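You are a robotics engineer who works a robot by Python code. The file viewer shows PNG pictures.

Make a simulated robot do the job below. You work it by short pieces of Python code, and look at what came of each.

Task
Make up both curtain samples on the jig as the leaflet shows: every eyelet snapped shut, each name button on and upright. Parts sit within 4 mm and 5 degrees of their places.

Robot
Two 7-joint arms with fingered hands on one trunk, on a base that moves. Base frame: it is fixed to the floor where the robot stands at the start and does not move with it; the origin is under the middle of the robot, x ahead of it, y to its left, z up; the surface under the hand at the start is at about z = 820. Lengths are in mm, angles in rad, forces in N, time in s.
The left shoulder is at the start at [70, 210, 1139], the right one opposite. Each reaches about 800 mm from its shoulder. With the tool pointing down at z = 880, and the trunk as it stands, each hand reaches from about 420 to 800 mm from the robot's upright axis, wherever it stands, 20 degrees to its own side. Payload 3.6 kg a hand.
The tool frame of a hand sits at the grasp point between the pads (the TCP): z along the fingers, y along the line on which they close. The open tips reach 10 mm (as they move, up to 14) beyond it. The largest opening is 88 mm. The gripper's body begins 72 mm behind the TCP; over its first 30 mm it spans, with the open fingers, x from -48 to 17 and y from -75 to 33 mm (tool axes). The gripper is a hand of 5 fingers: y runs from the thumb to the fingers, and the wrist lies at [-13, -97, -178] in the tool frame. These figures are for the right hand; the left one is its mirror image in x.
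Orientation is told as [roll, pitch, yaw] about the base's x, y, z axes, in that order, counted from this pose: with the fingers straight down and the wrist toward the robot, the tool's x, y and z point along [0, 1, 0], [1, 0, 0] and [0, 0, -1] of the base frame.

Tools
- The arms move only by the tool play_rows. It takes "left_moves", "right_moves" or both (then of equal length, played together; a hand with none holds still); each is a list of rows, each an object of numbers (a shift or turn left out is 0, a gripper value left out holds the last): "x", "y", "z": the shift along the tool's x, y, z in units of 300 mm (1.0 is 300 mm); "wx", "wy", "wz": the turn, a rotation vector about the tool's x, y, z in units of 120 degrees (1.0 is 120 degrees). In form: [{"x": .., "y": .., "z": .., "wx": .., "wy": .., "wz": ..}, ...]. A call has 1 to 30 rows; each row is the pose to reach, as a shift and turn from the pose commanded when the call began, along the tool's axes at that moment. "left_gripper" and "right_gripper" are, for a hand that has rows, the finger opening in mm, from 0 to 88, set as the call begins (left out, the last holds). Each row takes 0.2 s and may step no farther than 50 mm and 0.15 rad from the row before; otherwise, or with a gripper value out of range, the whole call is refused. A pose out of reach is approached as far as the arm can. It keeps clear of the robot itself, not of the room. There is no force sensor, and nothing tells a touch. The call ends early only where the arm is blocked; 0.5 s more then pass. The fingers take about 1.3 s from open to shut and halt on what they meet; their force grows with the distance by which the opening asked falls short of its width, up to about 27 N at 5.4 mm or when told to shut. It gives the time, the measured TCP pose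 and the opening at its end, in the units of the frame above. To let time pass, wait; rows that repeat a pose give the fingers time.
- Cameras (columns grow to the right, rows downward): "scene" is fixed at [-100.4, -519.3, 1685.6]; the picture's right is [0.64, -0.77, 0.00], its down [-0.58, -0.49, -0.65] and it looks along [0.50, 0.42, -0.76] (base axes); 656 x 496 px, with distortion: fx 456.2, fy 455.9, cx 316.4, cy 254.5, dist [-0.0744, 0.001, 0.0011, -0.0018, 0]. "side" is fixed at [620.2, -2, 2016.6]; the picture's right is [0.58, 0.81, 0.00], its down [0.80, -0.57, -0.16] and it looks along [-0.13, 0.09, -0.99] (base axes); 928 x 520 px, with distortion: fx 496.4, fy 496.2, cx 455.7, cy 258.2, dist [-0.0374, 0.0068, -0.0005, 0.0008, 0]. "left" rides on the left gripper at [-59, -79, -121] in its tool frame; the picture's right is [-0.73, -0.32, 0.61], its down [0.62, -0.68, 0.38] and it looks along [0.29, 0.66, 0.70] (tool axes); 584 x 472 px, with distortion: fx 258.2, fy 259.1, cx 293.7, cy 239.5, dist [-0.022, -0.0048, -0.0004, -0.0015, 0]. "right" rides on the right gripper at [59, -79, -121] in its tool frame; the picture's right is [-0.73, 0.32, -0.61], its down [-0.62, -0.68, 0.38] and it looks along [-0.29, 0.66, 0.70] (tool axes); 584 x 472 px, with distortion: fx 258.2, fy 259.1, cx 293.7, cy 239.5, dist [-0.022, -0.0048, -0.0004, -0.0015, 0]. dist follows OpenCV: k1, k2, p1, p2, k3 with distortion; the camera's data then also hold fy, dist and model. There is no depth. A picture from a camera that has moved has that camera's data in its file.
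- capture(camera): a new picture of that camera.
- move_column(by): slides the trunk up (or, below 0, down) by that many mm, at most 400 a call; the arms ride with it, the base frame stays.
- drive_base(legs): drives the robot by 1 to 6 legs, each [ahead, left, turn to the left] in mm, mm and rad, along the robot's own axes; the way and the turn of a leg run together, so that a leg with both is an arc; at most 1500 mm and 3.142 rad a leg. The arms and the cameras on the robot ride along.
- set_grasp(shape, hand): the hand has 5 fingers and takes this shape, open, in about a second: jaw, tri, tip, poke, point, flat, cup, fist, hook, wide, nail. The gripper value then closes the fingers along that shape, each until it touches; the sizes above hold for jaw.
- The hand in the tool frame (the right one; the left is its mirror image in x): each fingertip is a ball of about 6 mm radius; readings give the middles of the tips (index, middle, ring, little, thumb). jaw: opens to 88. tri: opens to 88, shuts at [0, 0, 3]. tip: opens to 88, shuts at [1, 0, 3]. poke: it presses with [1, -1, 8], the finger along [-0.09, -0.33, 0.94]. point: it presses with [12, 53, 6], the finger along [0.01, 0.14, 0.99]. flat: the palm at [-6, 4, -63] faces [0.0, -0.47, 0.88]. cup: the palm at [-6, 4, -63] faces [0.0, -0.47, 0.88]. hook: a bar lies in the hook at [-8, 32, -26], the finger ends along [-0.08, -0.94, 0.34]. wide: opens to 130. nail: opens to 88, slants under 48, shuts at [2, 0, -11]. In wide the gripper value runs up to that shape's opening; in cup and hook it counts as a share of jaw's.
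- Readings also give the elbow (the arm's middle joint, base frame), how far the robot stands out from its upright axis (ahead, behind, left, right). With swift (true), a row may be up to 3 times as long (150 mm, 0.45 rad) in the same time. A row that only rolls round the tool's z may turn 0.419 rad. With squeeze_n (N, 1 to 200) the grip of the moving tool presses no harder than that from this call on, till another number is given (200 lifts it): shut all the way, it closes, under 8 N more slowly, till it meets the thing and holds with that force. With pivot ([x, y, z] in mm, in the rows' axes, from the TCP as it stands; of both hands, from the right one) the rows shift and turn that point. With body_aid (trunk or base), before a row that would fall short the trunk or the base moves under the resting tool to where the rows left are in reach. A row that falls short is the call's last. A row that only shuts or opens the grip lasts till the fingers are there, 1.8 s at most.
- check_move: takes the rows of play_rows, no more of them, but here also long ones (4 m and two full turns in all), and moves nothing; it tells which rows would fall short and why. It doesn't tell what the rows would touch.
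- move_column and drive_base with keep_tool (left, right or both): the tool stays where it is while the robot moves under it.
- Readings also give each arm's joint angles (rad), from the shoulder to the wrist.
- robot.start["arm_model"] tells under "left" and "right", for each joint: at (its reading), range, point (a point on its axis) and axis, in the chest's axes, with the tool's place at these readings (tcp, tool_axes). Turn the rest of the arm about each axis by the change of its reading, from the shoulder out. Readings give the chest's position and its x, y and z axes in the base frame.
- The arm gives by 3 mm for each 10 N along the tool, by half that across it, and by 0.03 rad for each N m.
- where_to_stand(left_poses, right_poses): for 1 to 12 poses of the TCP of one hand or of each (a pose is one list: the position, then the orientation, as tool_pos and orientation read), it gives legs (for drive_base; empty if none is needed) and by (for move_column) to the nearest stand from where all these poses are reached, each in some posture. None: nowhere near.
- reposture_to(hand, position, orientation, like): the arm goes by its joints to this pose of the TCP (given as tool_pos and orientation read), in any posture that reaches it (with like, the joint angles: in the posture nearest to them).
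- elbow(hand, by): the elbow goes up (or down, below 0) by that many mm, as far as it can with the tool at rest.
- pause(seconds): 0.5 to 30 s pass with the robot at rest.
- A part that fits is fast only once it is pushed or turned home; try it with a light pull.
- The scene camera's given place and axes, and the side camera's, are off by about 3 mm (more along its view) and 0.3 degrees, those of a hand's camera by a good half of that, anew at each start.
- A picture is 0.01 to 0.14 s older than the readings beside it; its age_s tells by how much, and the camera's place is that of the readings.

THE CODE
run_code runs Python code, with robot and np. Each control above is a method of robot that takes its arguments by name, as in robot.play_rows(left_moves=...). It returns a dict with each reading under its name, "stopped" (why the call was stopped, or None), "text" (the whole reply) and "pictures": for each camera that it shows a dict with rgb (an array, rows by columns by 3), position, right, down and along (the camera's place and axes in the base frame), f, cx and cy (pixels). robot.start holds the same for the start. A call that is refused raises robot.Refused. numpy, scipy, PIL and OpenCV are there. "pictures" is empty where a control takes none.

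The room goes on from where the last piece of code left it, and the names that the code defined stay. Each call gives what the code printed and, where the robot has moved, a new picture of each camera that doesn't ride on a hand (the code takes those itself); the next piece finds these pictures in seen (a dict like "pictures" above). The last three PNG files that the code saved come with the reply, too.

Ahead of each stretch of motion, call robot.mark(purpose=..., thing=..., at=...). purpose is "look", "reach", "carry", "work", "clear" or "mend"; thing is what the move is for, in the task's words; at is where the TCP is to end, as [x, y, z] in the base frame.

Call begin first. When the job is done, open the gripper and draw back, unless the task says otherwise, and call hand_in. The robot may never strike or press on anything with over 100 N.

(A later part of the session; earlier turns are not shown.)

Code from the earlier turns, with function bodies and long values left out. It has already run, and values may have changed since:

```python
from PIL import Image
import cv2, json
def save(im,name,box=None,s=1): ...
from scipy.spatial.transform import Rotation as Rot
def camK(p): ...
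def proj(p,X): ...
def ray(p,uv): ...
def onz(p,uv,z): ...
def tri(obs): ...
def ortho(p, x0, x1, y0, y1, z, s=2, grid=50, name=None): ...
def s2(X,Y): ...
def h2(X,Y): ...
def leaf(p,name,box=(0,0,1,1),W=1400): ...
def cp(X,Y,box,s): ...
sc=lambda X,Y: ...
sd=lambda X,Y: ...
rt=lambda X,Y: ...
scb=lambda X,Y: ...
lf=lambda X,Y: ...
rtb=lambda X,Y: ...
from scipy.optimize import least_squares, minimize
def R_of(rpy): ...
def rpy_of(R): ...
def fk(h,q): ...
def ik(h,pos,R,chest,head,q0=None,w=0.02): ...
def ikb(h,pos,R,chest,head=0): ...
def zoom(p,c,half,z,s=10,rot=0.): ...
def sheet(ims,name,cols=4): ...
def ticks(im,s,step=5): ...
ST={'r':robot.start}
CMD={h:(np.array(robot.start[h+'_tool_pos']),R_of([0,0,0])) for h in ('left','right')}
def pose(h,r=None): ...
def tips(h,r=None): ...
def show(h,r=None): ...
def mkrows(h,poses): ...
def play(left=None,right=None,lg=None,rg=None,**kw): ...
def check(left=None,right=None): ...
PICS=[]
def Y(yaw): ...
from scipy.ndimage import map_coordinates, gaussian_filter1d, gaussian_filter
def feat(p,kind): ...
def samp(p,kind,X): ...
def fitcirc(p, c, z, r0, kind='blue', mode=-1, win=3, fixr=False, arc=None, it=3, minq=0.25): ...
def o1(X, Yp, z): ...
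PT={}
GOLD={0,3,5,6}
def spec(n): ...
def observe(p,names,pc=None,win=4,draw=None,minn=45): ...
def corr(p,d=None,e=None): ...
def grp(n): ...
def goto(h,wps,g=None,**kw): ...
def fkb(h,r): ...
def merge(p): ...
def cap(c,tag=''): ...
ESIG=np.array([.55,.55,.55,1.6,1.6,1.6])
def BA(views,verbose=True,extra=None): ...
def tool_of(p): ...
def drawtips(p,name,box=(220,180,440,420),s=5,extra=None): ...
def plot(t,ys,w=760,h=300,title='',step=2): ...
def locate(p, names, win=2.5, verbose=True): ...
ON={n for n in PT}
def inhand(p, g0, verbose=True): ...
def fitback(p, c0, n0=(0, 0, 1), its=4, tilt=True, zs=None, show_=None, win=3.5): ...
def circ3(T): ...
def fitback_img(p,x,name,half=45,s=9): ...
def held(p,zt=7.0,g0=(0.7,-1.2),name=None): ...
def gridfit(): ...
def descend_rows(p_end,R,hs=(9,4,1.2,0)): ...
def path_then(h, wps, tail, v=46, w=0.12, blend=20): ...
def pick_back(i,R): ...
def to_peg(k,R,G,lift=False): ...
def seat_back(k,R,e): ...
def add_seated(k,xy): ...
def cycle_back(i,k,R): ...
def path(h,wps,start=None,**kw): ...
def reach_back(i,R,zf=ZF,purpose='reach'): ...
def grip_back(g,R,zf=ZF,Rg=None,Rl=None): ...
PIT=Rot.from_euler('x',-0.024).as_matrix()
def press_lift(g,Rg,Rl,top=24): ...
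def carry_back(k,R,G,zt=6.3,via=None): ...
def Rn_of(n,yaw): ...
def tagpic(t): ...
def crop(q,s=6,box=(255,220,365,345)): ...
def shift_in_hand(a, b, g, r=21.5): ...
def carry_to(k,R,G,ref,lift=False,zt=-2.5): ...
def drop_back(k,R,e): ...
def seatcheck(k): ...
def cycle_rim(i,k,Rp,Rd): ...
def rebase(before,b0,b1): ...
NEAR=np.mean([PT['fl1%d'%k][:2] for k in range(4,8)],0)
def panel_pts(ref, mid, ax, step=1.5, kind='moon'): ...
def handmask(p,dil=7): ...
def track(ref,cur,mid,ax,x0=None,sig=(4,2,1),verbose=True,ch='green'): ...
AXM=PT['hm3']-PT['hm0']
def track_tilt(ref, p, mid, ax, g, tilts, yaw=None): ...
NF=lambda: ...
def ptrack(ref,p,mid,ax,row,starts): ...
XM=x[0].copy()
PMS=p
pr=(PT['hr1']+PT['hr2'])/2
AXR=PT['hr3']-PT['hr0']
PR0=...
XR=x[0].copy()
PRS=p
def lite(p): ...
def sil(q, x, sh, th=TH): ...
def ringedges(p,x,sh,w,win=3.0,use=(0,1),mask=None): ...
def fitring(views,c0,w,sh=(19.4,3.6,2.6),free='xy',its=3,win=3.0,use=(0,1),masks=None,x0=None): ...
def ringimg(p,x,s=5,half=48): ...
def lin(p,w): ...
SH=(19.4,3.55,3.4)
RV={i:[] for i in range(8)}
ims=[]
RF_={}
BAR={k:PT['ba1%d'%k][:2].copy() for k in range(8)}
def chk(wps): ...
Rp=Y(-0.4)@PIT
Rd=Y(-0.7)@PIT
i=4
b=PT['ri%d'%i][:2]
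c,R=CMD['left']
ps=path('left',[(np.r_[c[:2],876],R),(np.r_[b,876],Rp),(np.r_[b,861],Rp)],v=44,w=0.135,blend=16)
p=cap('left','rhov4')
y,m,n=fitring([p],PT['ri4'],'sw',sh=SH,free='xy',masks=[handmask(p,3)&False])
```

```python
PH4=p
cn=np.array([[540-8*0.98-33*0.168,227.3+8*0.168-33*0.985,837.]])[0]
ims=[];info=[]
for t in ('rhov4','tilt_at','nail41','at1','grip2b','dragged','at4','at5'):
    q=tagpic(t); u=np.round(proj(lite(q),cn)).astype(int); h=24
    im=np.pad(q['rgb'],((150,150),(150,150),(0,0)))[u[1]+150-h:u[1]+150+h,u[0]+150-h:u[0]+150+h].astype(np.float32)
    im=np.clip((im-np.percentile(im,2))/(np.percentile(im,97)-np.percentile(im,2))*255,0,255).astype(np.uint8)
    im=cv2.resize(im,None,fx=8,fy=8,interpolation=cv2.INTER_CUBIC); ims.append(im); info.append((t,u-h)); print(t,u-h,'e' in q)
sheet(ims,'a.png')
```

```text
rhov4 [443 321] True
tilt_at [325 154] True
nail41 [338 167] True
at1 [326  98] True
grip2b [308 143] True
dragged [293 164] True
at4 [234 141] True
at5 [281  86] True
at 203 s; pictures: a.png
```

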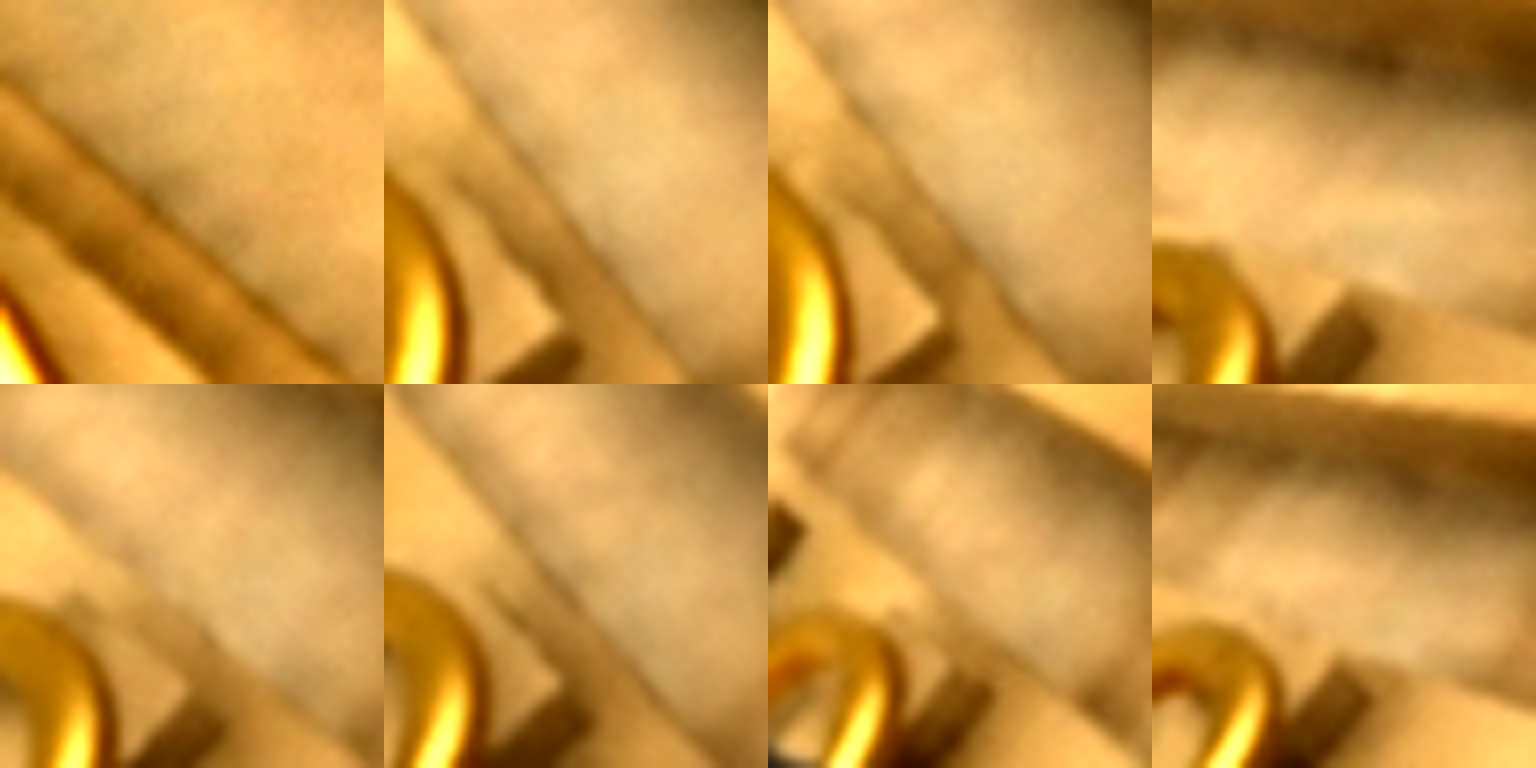

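```python
o=dict(info)
def px(t,x,y): return o[t]+np.array([x%384,y%384])/8-0.5
top={'tilt_at':(565,326),'nail41':(942,316),'at1':(1352,288),'grip2b':(190,690),'dragged':(562,682),'at4':(955,665),'at5':(1338,660)}
foot={'tilt_at':(586,356),'nail41':(958,344),'at1':(1383,325),'grip2b':(226,722),'dragged':(596,718),'at4':(995,688),'at5':(1372,692)}
def tri3(obs):
    f=lambda X:np.concatenate([proj(lite(tagpic(t)),X)-uv for t,uv in obs])
    so=least_squares(f,cn,loss='soft_l1',f_scale=0.5); return so.x,np.round(so.fun,1)
ob=[(t,px(t,*v)) for t,v in top.items()]+[('rhov4',np.array([942,745])/2-0.25)]
print(tri3(ob)); print(tri3([(t,px(t,*v)) for t,v in foot.items()]))
vs=[tagpic(t) for t in('rhov4','tilt_at','nail41','at1','grip2b','at4','at5')]
y,m,n=fitring(vs,PT['ri0'],'gw',sh=SH,free='xyzsb'); print(y,m,n)
sheet([ringimg(q,y,4,62) for q in vs[:6]],'a.png',3)
```

```text
(array([520.46, 204.77, 836.06]), array([-0.6,  0.5,  0. ,  0.8,  0.3,  0. ,  0.4, -0.1,  0. ,  0.3, -0.2, -0.7,  0.2, -1.3, -0.2, -0.3]))
(array([520.82, 204.84, 829.82]), array([-0.1,  0. ,  0.4, -0.1,  0.1,  1.3,  0.2,  0. ,  0.1, -0.2, -0.8,  0.2, -0.2, -0.3]))
[539.6  227.57 839.36   0.     0.    18.96   3.8    3.24] 0.39104230150085706 718
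at 203 s; pictures: a.png
```

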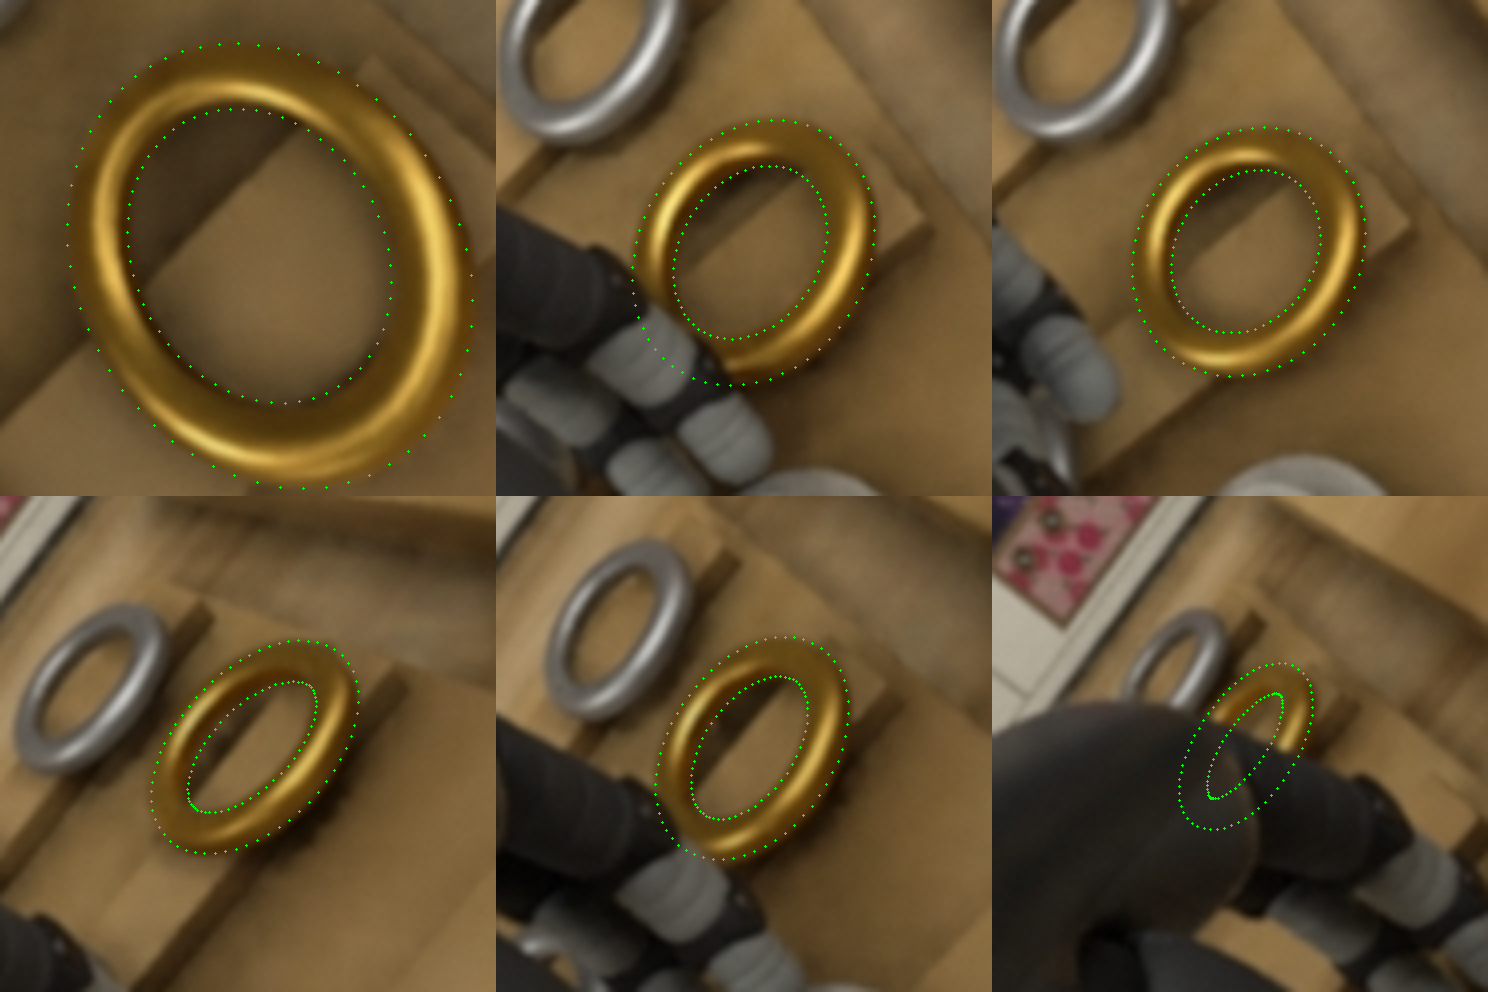

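```python
SH=(19.0,3.75,3.25); ZR=839.35
for i in range(8): ON.discard('ri%d'%i); PT['ri%d'%i][2]=ZR
PT['ri0'][:2]=(539.6,227.5)
p=PH4; p.pop('e'); locate(p,list(ON))
for i,w in ((4,'sw'),(0,'gw'),(5,'gw'),(6,'gw')): print(i,fitring([p],PT['ri%d'%i],w,sh=SH),PT['ri%d'%i])
sd=[q for q in PICS if q['cam']=='side'][-1]
ims=[]
for i in range(8):
    y,m,n=fitring([sd],PT['ri%d'%i],'gw' if i in GOLD else 'sw',sh=SH,win=1.5); print('side',i,y[:2],y[:2]-PT['ri%d'%i][:2],round(m,2),n); ims.append(ringimg(sd,y,10,16))
sheet(ims,'b.png')
b=np.array([605.6,222.0]); tg=np.r_[b,837.4]-Rp@np.array([0.4,0,0])+[0.8,0.5,0]
robot.mark(purpose='reach',thing='silver ring',at=[float(v) for v in tg])
play(left=descend_rows(tg,Rp,(21,16,9.5,4,1,0)),lg=54); show('left')
p=cap('left','rat4'); locate(p,list(ON)); t,Rt=tool_of(p)
y,m,n=fitring([p],np.r_[b,ZR],'sw',sh=SH); print(y,m,n,'tool',Rt.T@(y[:3]-t))
Image.fromarray(ringimg(p,y,7,70)).save('a.png')
```

```text
loc 2 ['ba10', 'ba11'] rms 0.97 e [-0.29  0.3  -0.08  0.15  0.03 -0.88] tool [602.91 219.85 859.17] off [-1.76 -1.2  -1.83] rpy [  -4.4   -20.72 -402.43]
4 (array([605.13, 221.1 , 839.35,   0.  ,   0.  ,  19.  ,   3.75,   3.25]), np.float64(0.4521733475583536), 80) [604.67 221.04 839.35]
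0 (array([539.99, 227.18, 839.35,   0.  ,   0.  ,  19.  ,   3.75,   3.25]), np.float64(0.3768365352900496), 120) [539.6  227.5  839.35]
5 (array([615.66, 285.6 , 839.35,   0.  ,   0.  ,  19.  ,   3.75,   3.25]), np.float64(0.3849865123014585), 91) [614.53 286.28 839.35]
6 (array([627.44, 350.56, 839.35,   0.  ,   0.  ,  19.  ,   3.75,   3.25]), np.float64(0.39167061795514385), 97) [625.76 351.17 839.35]
side 0 [542.98 226.91] [ 3.38 -0.59] 0.61 101
side 1 [547.25 298.18] [0.31 0.28] 0.1 120
side 2 [558.3  363.18] [-0.46  0.19] 0.1 120
side 3 [568.74 428.41] [2.03 1.  ] 0.57 107
side 4 [604.96 221.43] [0.29 0.38] 0.1 120
side 5 [615.5  282.73] [ 0.97 -3.54] 0.48 82
side 6 [625.91 346.77] [ 0.15 -4.4 ] 0.57 86
side 7 [638.24 416.59] [-0.4  0.5] 0.11 120
left [604.5, 221.1, 836.3] [-0.005, -0.021, -0.403] grip 52.9 cmd [606.2 222.1 837.4] q [1.684, 1.709, -2.101, 1.606, 1.595, -0.485, -0.077] t 205.0 stop None
   tips [[-8.1, 33.0, 3.0], [7.7, 32.5, 3.5], [21.0, -5.8, -45.9], [30.8, -6.5, -50.9], [0.0, -34.9, 3.6]] chest [-18.1, -98.8, 1147.9]
loc 1 ['ba10'] rms 0.12 e [ 0.37  0.63 -0.22  0.17  0.05  0.43] tool [605.09 221.45 836.84] off [-1.16 -0.68 -0.56] rpy [  -4.44  -19.85 -402.03]
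[606.07 221.44 839.35   0.     0.    19.     3.75   3.25] 0.28864136536353313 82 tool [ 0.36  0.96 -2.49]
at 205 s; pictures: scene, side, b.png, a.png
```

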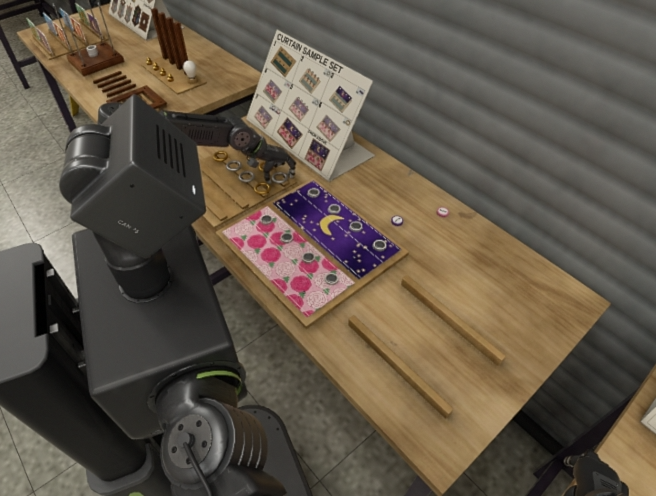

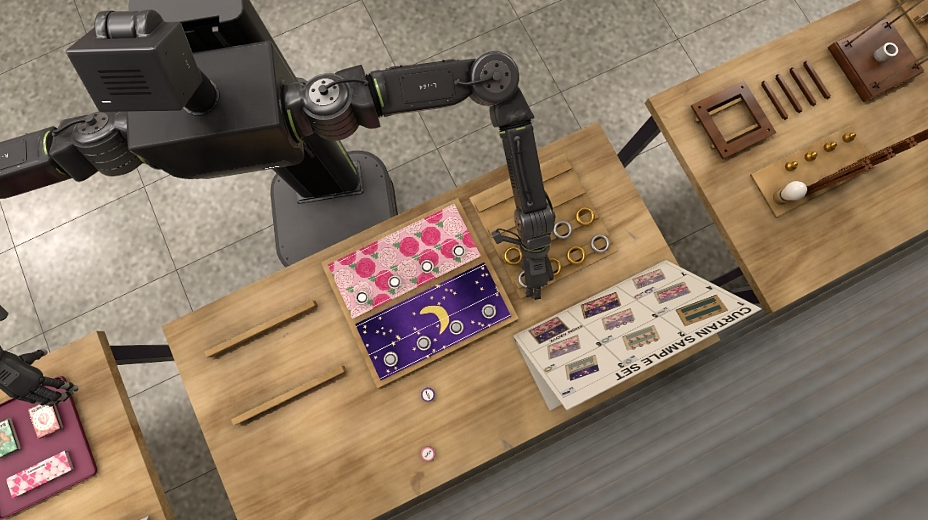

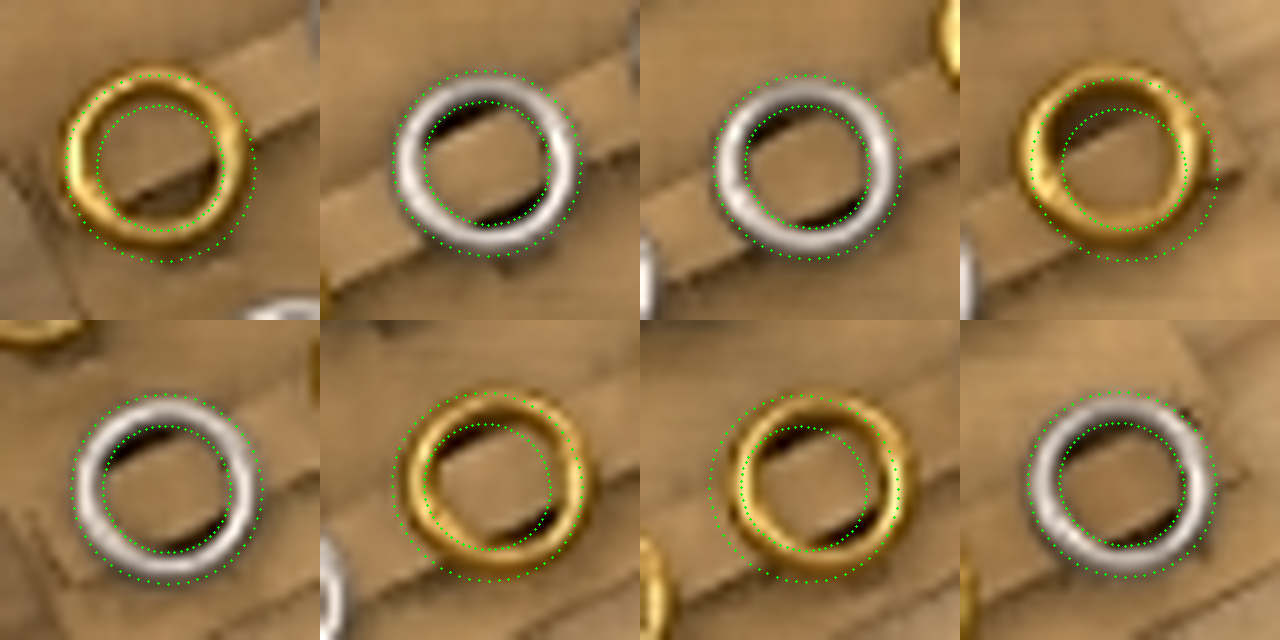

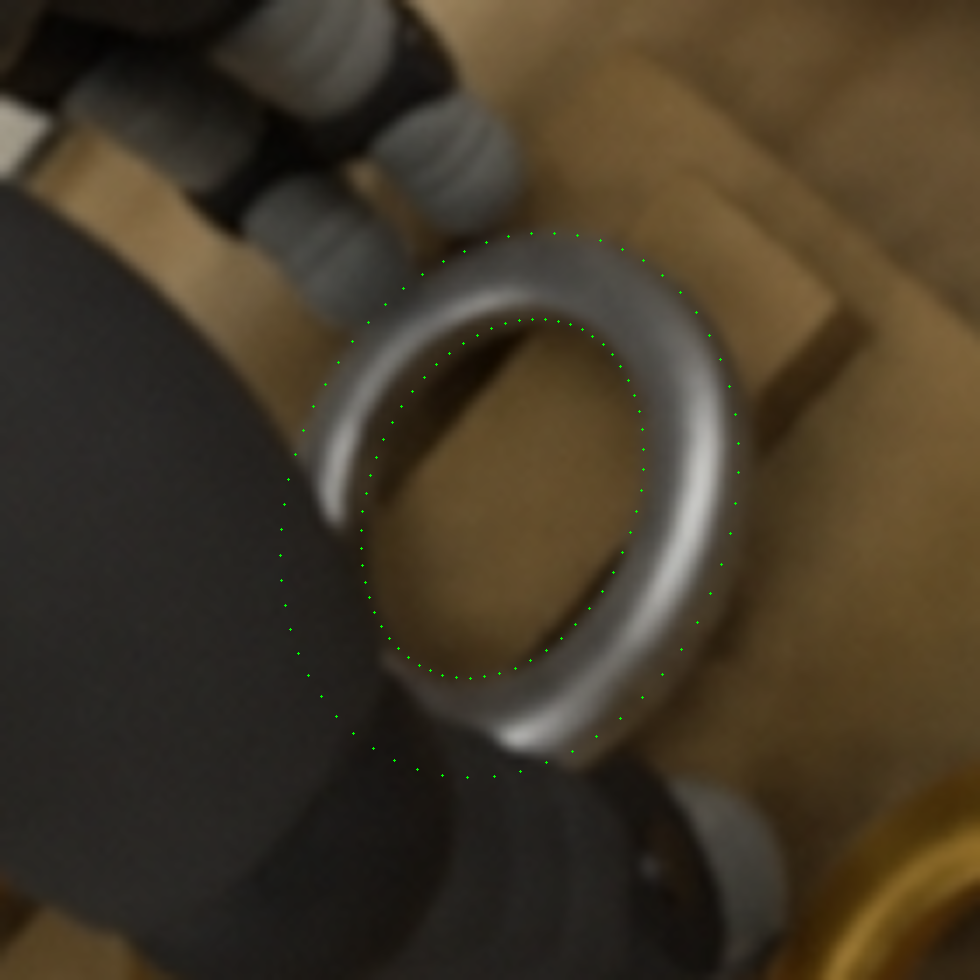

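```python
for i,v in {1:(547.25,298.2),2:(558.3,363.2),7:(638.3,416.6),5:(616.0,286.0),6:(627.5,350.6),3:(564.5,428.3)}.items(): PT['ri%d'%i][:2]=v
play(left=[CMD['left']],lg=40.5,squeeze_n=2); show('left'); print(circ3(ST['r']['left_fingertips']))
ref=cap('left','rgrip4'); ref['e']=p['e']+np.r_[p['tool'][0]-ref['tool'][0],0,0,0]; t,Rt=tool_of(ref)
y,m,n=fitring([ref],y[:3],'sw',sh=SH); G=Rt.T@(y[:3]-t); print(y,m,n,'tool',G)
sheet([crop(p),crop(ref)],'a.png')
```

```text
left [604.7, 221.1, 836.3] [-0.005, -0.021, -0.403] grip 41.6 cmd [606.2 222.1 837.4] q [1.684, 1.709, -2.101, 1.604, 1.595, -0.485, -0.077] t 206.5 stop None
   tips [[-6.3, 25.3, 3.5], [6.6, 25.6, 3.7], [20.9, -4.8, -49.6], [30.5, -6.7, -53.9], [0.1, -28.7, 2.8]] chest [-18.1, -98.9, 1147.9]
(array([ 0.77, -1.24]), np.float64(27.46694338927045))
[605.18 222.03 839.35   0.     0.    19.     3.75   3.25] 0.44867129475305334 70 tool [ 0.56 -0.09 -2.51]
at 206 s; pictures: scene, side, a.png
```

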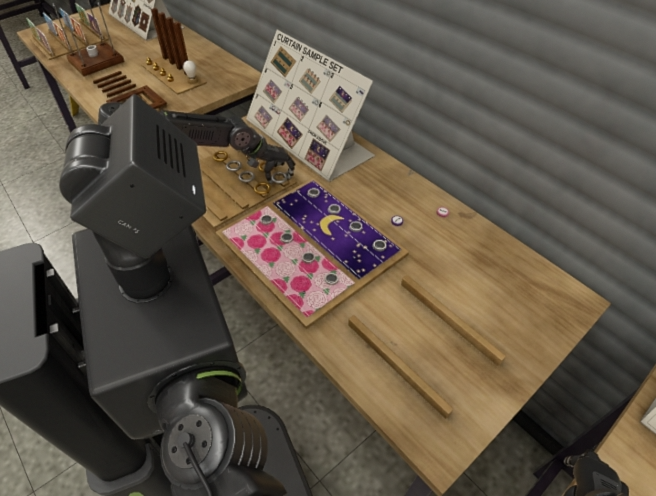

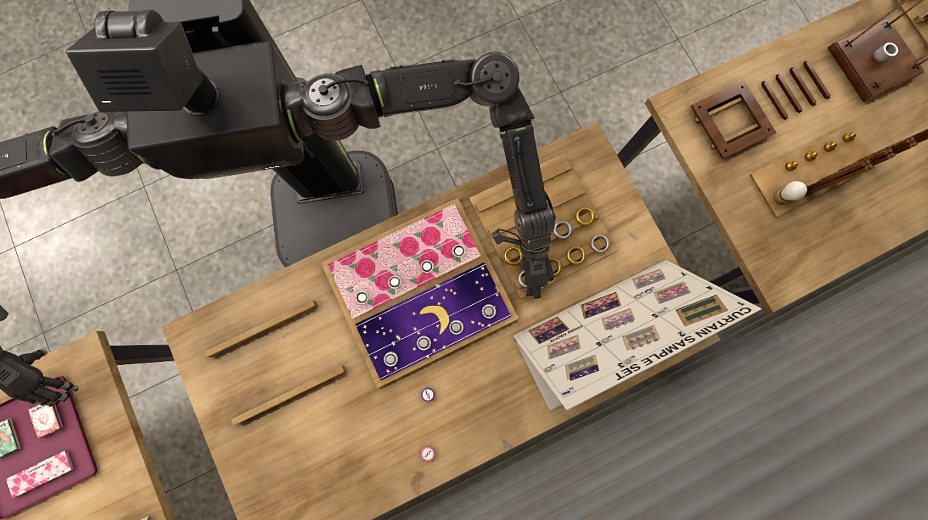

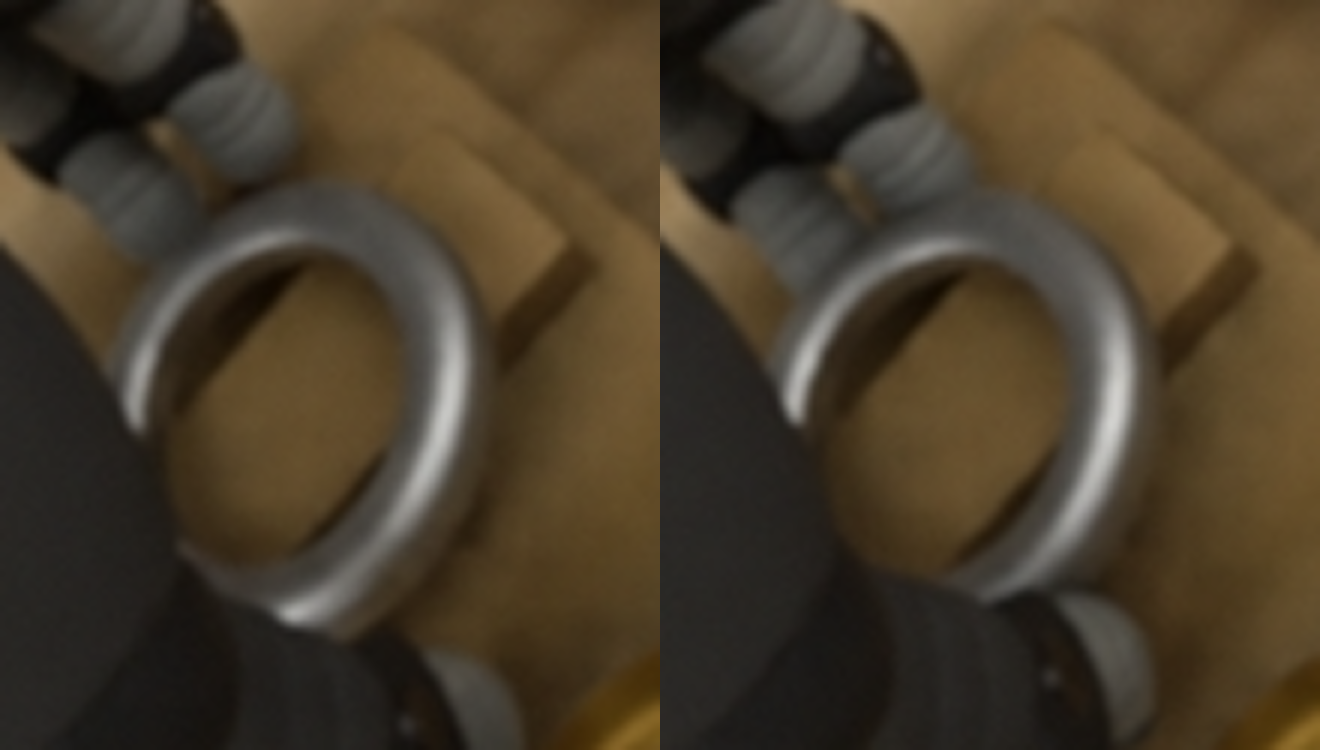

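```python
k=3; c,R=CMD['left']
robot.mark(purpose='carry',thing='silver ring onto an eyelet back in the moon panel',at=[float(BAR[k][0]),float(BAR[k][1]),850.])
play(left=[(c+[0,0,h],R) for h in (3,8,10)]); show('left')
p=cap('left','rlift4'); t,Rt=tool_of(p)
y,m,n=fitring([p],t+Rt@G,'sw',sh=SH); print(y,m,n,'tool',Rt.T@(y[:3]-t)); print(shift_in_hand(ref,p,G))
sheet([crop(ref),crop(p)],'a.png')
```

```text
left [603.9, 220.6, 845.2] [-0.005, -0.021, -0.403] grip 41.5 cmd [606.2 222.1 847.4] q [1.689, 1.724, -2.072, 1.623, 1.576, -0.522, -0.065] t 207.6 stop None
   tips [[-7.0, 25.5, 2.3], [6.6, 25.6, 3.7], [20.9, -4.8, -49.6], [31.6, -6.8, -54.8], [0.1, -28.7, 2.8]] chest [-18.1, -98.8, 1147.9]
[604.19 221.13 848.61   0.     0.    19.     3.75   3.25] 0.30034388376304816 71 tool [ 0.11 -0.39 -2.52]
(array([ 0.37, -0.3 ]), np.float64(0.9319926306396592))
at 208 s; pictures: scene, side, a.png
```

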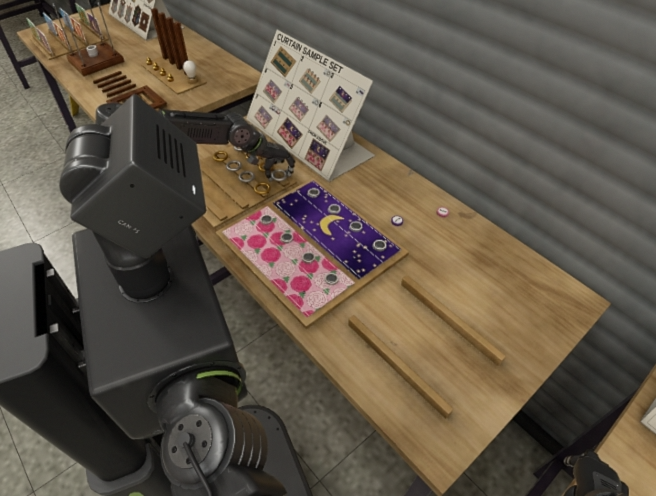

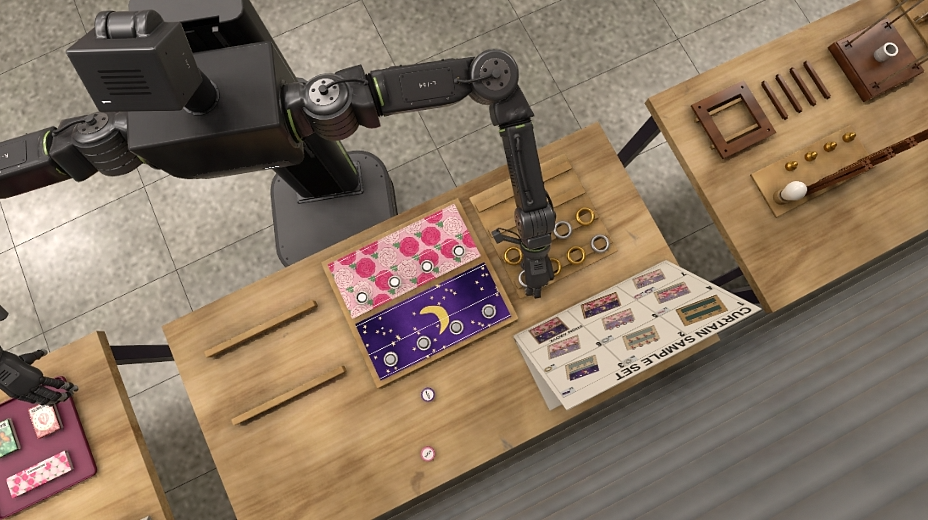

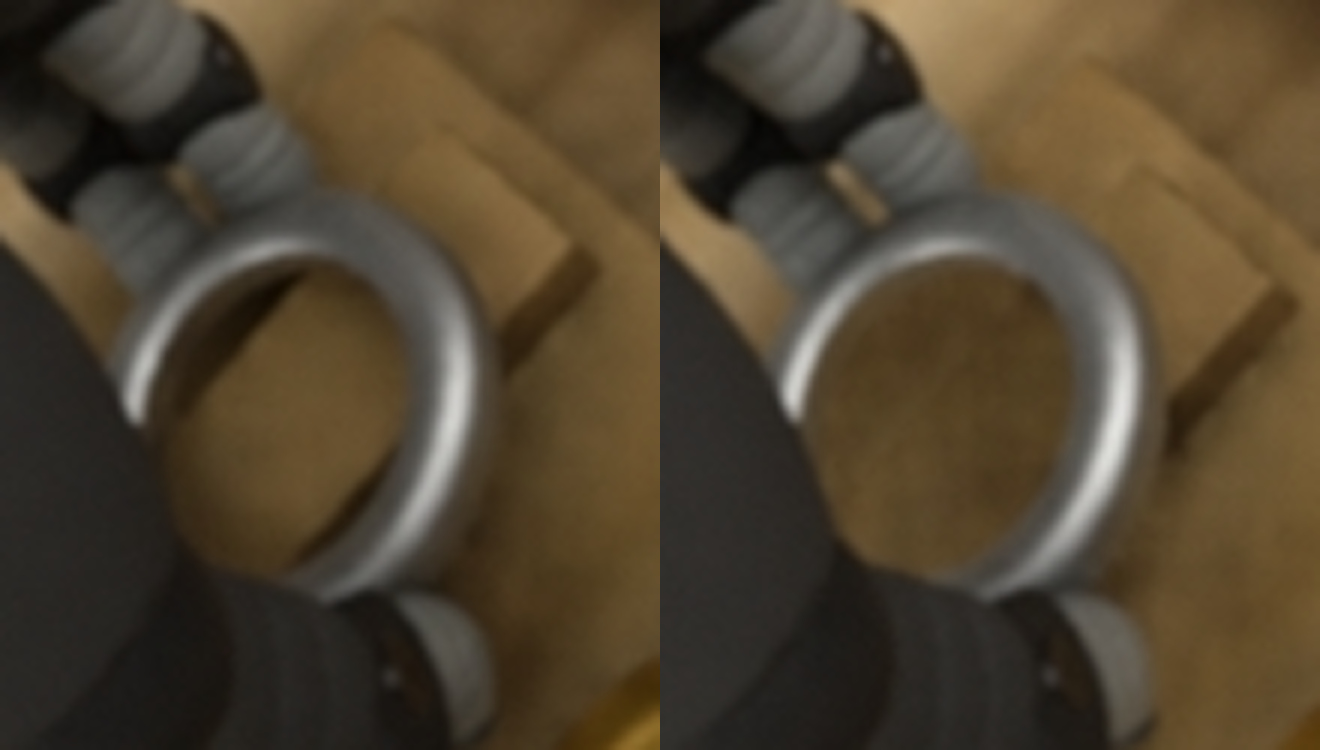

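```python
ZP=841.7
def rowframe(x,ax0):
    Rr=Rot.from_rotvec(x[3:]).as_matrix(); a=Rr@(ax0/np.linalg.norm(ax0)); a[2]=0; return x[:2].copy(),a/np.linalg.norm(a)
PAN={'m':rowframe(XM,AXM),'r':rowframe(XR,AXR)}
def pan_grid(key,step=1.5):
    mid,ax=PAN[key]; bx=np.array([ax[1],-ax[0],0])
    a,b=np.meshgrid(np.arange(-165,165,step),np.arange(-27,106,step),indexing='ij'); a=a.ravel();b=b.ravel(); ok=np.ones(len(a),bool)
    for h in (-127.5,-42.5,42.5,127.5): ok&=np.hypot(a-h,b)>33
    ok&=np.hypot(a-115,b-72)>24
    return (np.r_[mid,ZP]+a[:,None]*ax+b[:,None]*bx)[ok]
def vis(p,q,X,m):
    u=proj(q,X); H,W=m.shape; d=X-q['position']; k=(d@q['along']>0.55*np.linalg.norm(d,axis=1))&(u[:,0]>10)&(u[:,0]<W-10)&(u[:,1]>10)&(u[:,1]<H-10)&(np.linalg.norm(d,axis=1)<420)
    k[k]&=~m[u[k,1].astype(int),u[k,0].astype(int)]; return k,u
def hmask(p):
    if 'HM' not in p:
        m=handmask(p).astype(np.uint8); t,R=tool_of(p); th=np.linspace(0,6.28,30)
        cv2.fillPoly(m,[proj(lite(p),t+(np.c_[30*np.cos(th),36*np.sin(th),0*th-2])@R.T).astype(np.int32)],1); p['HM']=m>0
    return p['HM']
def orthofeat(p,X,s):
    key='DG%.1f'%s
    if key not in p: g=np.log(feat(p,'green')+12); p[key]=cv2.GaussianBlur(g,(0,0),s)-cv2.GaussianBlur(g,(0,0),3.5*s)
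    return p[key]
REFS=[]
def locpanel(p,refs=None,verbose=True,sig=(2.5,1.2)):
    refs=REFS if refs is None else refs; S=np.array([1,1,1,1e-3,1e-3,1e-3]); e=p.get('e',np.zeros(6))/S; mc=hmask(p)
    lt={k:p[k] for k in p if k in('position','right','down','along','f','fy','cx','cy','dist','cam','tool')}
    for s in sig:
        q=corr(lt,None,e*S); sets=[]
        for key in PAN:
            X=pan_grid(key); kc,_=vis(p,q,X,mc); done=np.zeros(len(X),bool)
            for rf in refs:
                if rf is p: continue
                k,u=vis(rf,lite(rf),X,hmask(rf)); k&=kc&~done
                if k.sum()<250: continue
                done|=k; va=map_coordinates(orthofeat(rf,X,s),[u[k,1],u[k,0]],order=1); sel=np.abs(va)>max(np.percentile(np.abs(va),65),0.03)
                if sel.sum()>60: sets.append((X[k][sel],va[sel]/va[sel].std()))
        if not sets:
            print('no panel view'); return None
        gb=orthofeat(p,None,s); N=sum(len(v) for X,v in sets); wt=min(1.0,np.sqrt(600/N))*1.5
        def f(y):
            q=corr(lt,None,y*S); r=[]
            for X,va in sets:
                u=proj(q,X); vb=map_coordinates(gb,[u[:,1],u[:,0]],order=1,mode='nearest'); r.append(vb/vb.std()-va)
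            return np.r_[np.concatenate(r)*wt,y/ESIG]
        so=least_squares(f,e+1e-3,max_nfev=30,diff_step=None); e=so.x
    p['e']=e*S; cc=1-0.5*np.mean((so.fun[:-6]/wt)**2)
    if verbose: print('panloc n',N,'cc %.2f'%cc,'e',e,'tool',tool_of(p)[0],'off',tool_of(p)[0]-CMD['left'][0])
    return cc
print('ESIG',ESIG)
REFS=[PMS]
locpanel(PRS); locpanel(PH4); REFS=[PMS,PH4]
x=ptrack(PR0,PRS,pr,AXR,NEAR,[(842,0)])
def holes(key): mid,ax=PAN[key]; return [mid+h*ax[:2] for h in (-127.5,-42.5,42.5,127.5)]
print(np.array(holes('m'))-np.array([BAR[k] for k in range(4)]))
```

```text
ESIG [0.55 0.55 0.55 1.6  1.6  1.6 ]
panloc n 1240 cc 0.70 e [ 0.91 -0.68 -0.85  0.13  0.33  2.53] tool [433.44   0.34 849.47] off [-172.8  -221.79    2.07]
panloc n 288 cc 0.87 e [-0.6   0.78 -0.35 -1.25  1.56  1.19] tool [602.6  220.33 858.9 ] off [-3.64 -1.8  11.5 ]
panel mid [434.04   0.84 841.42] yaw -99.15 row slope 0.03 hem slope 0.08 cc 0.99 n 4344 in tool [ 0.54 -0.76  8.03]
err U,V -0.7647533027780519 -0.39206047825713103
[[-1.1   0.15]
 [ 0.1   0.81]
 [-1.1   0.76]
 [-0.59  0.25]]
at 208 s; pictures: none, as the robot has not moved
```

```python
PAN['r']=rowframe(x[0],AXR); REFS=[PMS,PH4,PRS]
HM_=holes('m')
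for j in range(4): BAR[j]=0.5*(BAR[j]+HM_[j])
G=np.array([0.3,-0.3,-2.5]); k=3
hv=np.r_[BAR[k],853.8]-Rd@np.r_[G[:2],0]+[0.6,0.5,0]; c,Rc=CMD['left']
play(left=path('left',[(np.r_[c[:2],868],Rc),(np.r_[hv[:2],868],Rd),(hv+[0,0,4],Rd)],v=42,blend=10)+[(hv,Rd)]); show('left')
p=cap('left','rhov3'); locpanel(p); t,Rt=tool_of(p); print(shift_in_hand(ref,p,G))
print('ring',t+Rt@G,'barrel',BAR[k])
drawtips(p,'a.png',box=(230,190,400,380),s=6,extra=[(np.r_[BAR[k],847.7],15.5),(np.r_[BAR[k],847.7],12.5)])
save(p['rgb'],'b.png',None,2)
```

```text
left [571.0, -151.5, 853.2] [-0.002, -0.022, -0.693] grip 41.5 cmd [ 571.  -151.   853.8] q [1.593, 0.951, -2.009, 1.847, 0.829, -0.716, 1.073] t 210.7 stop None
   tips [[-7.0, 25.5, 2.3], [6.6, 25.6, 3.7], [20.9, -4.8, -49.6], [31.6, -6.8, -54.8], [-0.7, -28.4, 3.1]] chest [-17.9, -99.8, 1155.3]
panloc n 816 cc 0.65 e [ 0.24  0.2  -2.3  -1.43 -1.58  0.16] tool [ 571.42 -150.79  851.48] off [ 0.44  0.18 -2.33]
(array([ 0.16, -0.42]), np.float64(0.9023023768337539))
ring [ 571.34 -150.33  853.97] barrel [ 570.35 -151.05]
at 211 s; pictures: scene, side, a.png, b.png
```

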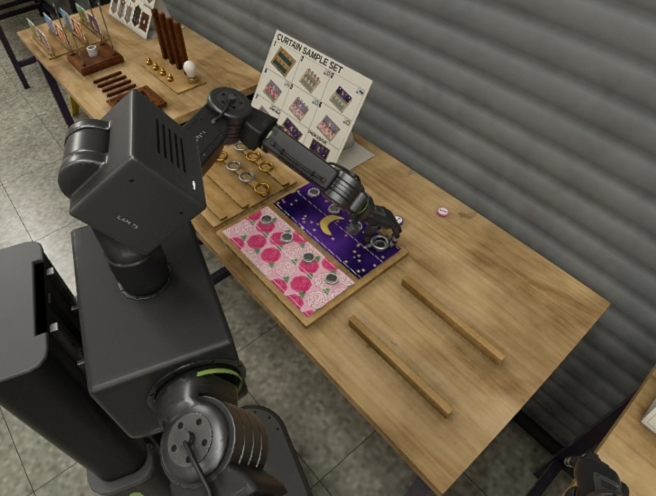

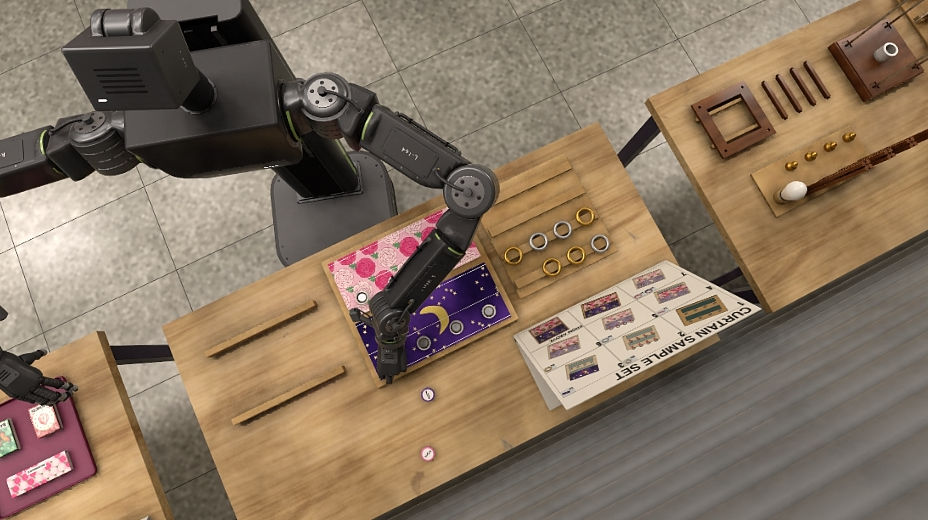

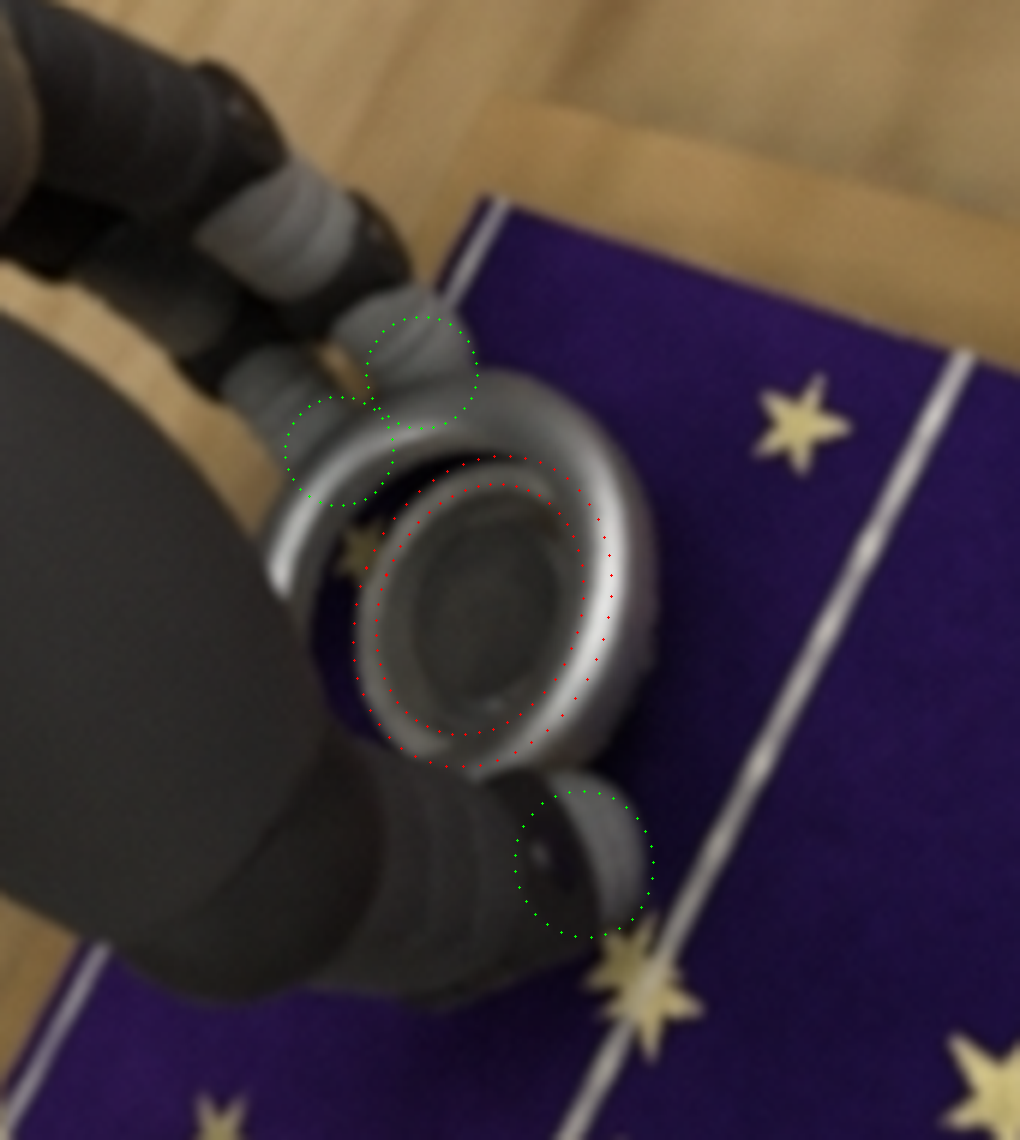

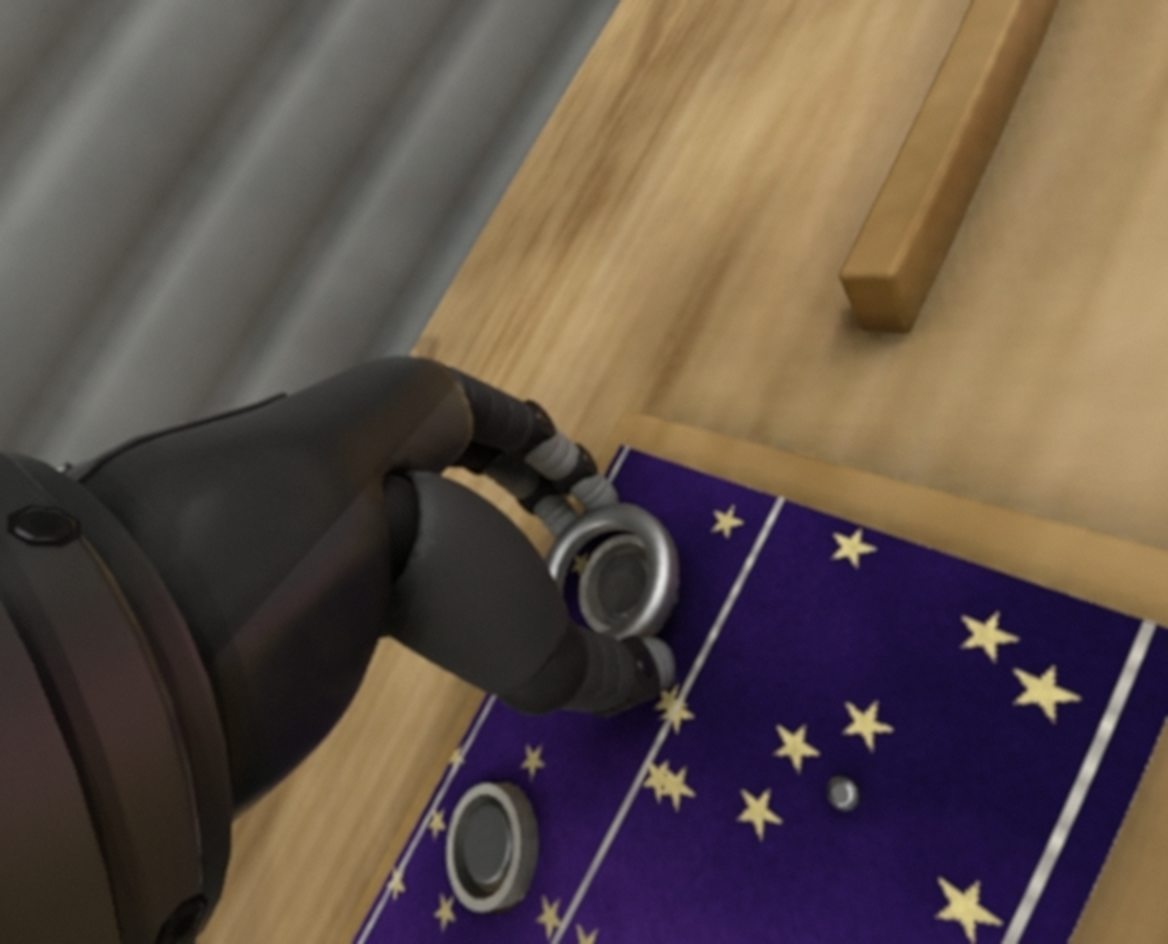

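```python
PHV3=p
c,R=CMD['left']; tg=np.r_[c[:2]-[0.2,0.4],849.9]
play(left=descend_rows(tg,Rd,(1.2,0)))
p0=cap('left','rlow3')
robot.mark(purpose='clear',thing='silver ring',at=[float(v) for v in tg])
play(left=[CMD['left']],lg=52); show('left')
p=cap('left','rrel3'); locpanel(p)
y,m,n=fitring([p],np.r_[BAR[k],846],'sp',sh=SH,free='xy',use=(0,)); print(y,m,n,y[:2]-BAR[k])
sheet([crop(p0,7),crop(p,7)],'a.png'); Image.fromarray(ringimg(p,y,7,60)).save('b.png')
```

```text
left [571.3, -151.9, 851.0] [-0.001, -0.021, -0.693] grip 54.4 cmd [ 570.8 -151.4  849.9] q [1.585, 0.946, -2.007, 1.84, 0.824, -0.714, 1.077] t 212.7 stop None
   tips [[-6.4, 31.0, 2.4], [7.1, 31.0, 3.4], [20.9, -4.8, -49.6], [31.6, -6.8, -54.8], [-0.2, -35.4, 3.7]] chest [-18.1, -100.0, 1155.3]
panloc n 772 cc 0.70 e [-0.61 -0.93 -0.54 -1.11  0.2   1.03] tool [ 570.18 -152.42  850.45] off [-0.6  -1.05  0.55]
[ 568.83 -152.51  846.      0.      0.     19.      3.75    3.25] 0.30013077917777975 38 [-1.52 -1.47]
at 213 s; pictures: scene, side, a.png, b.png
```

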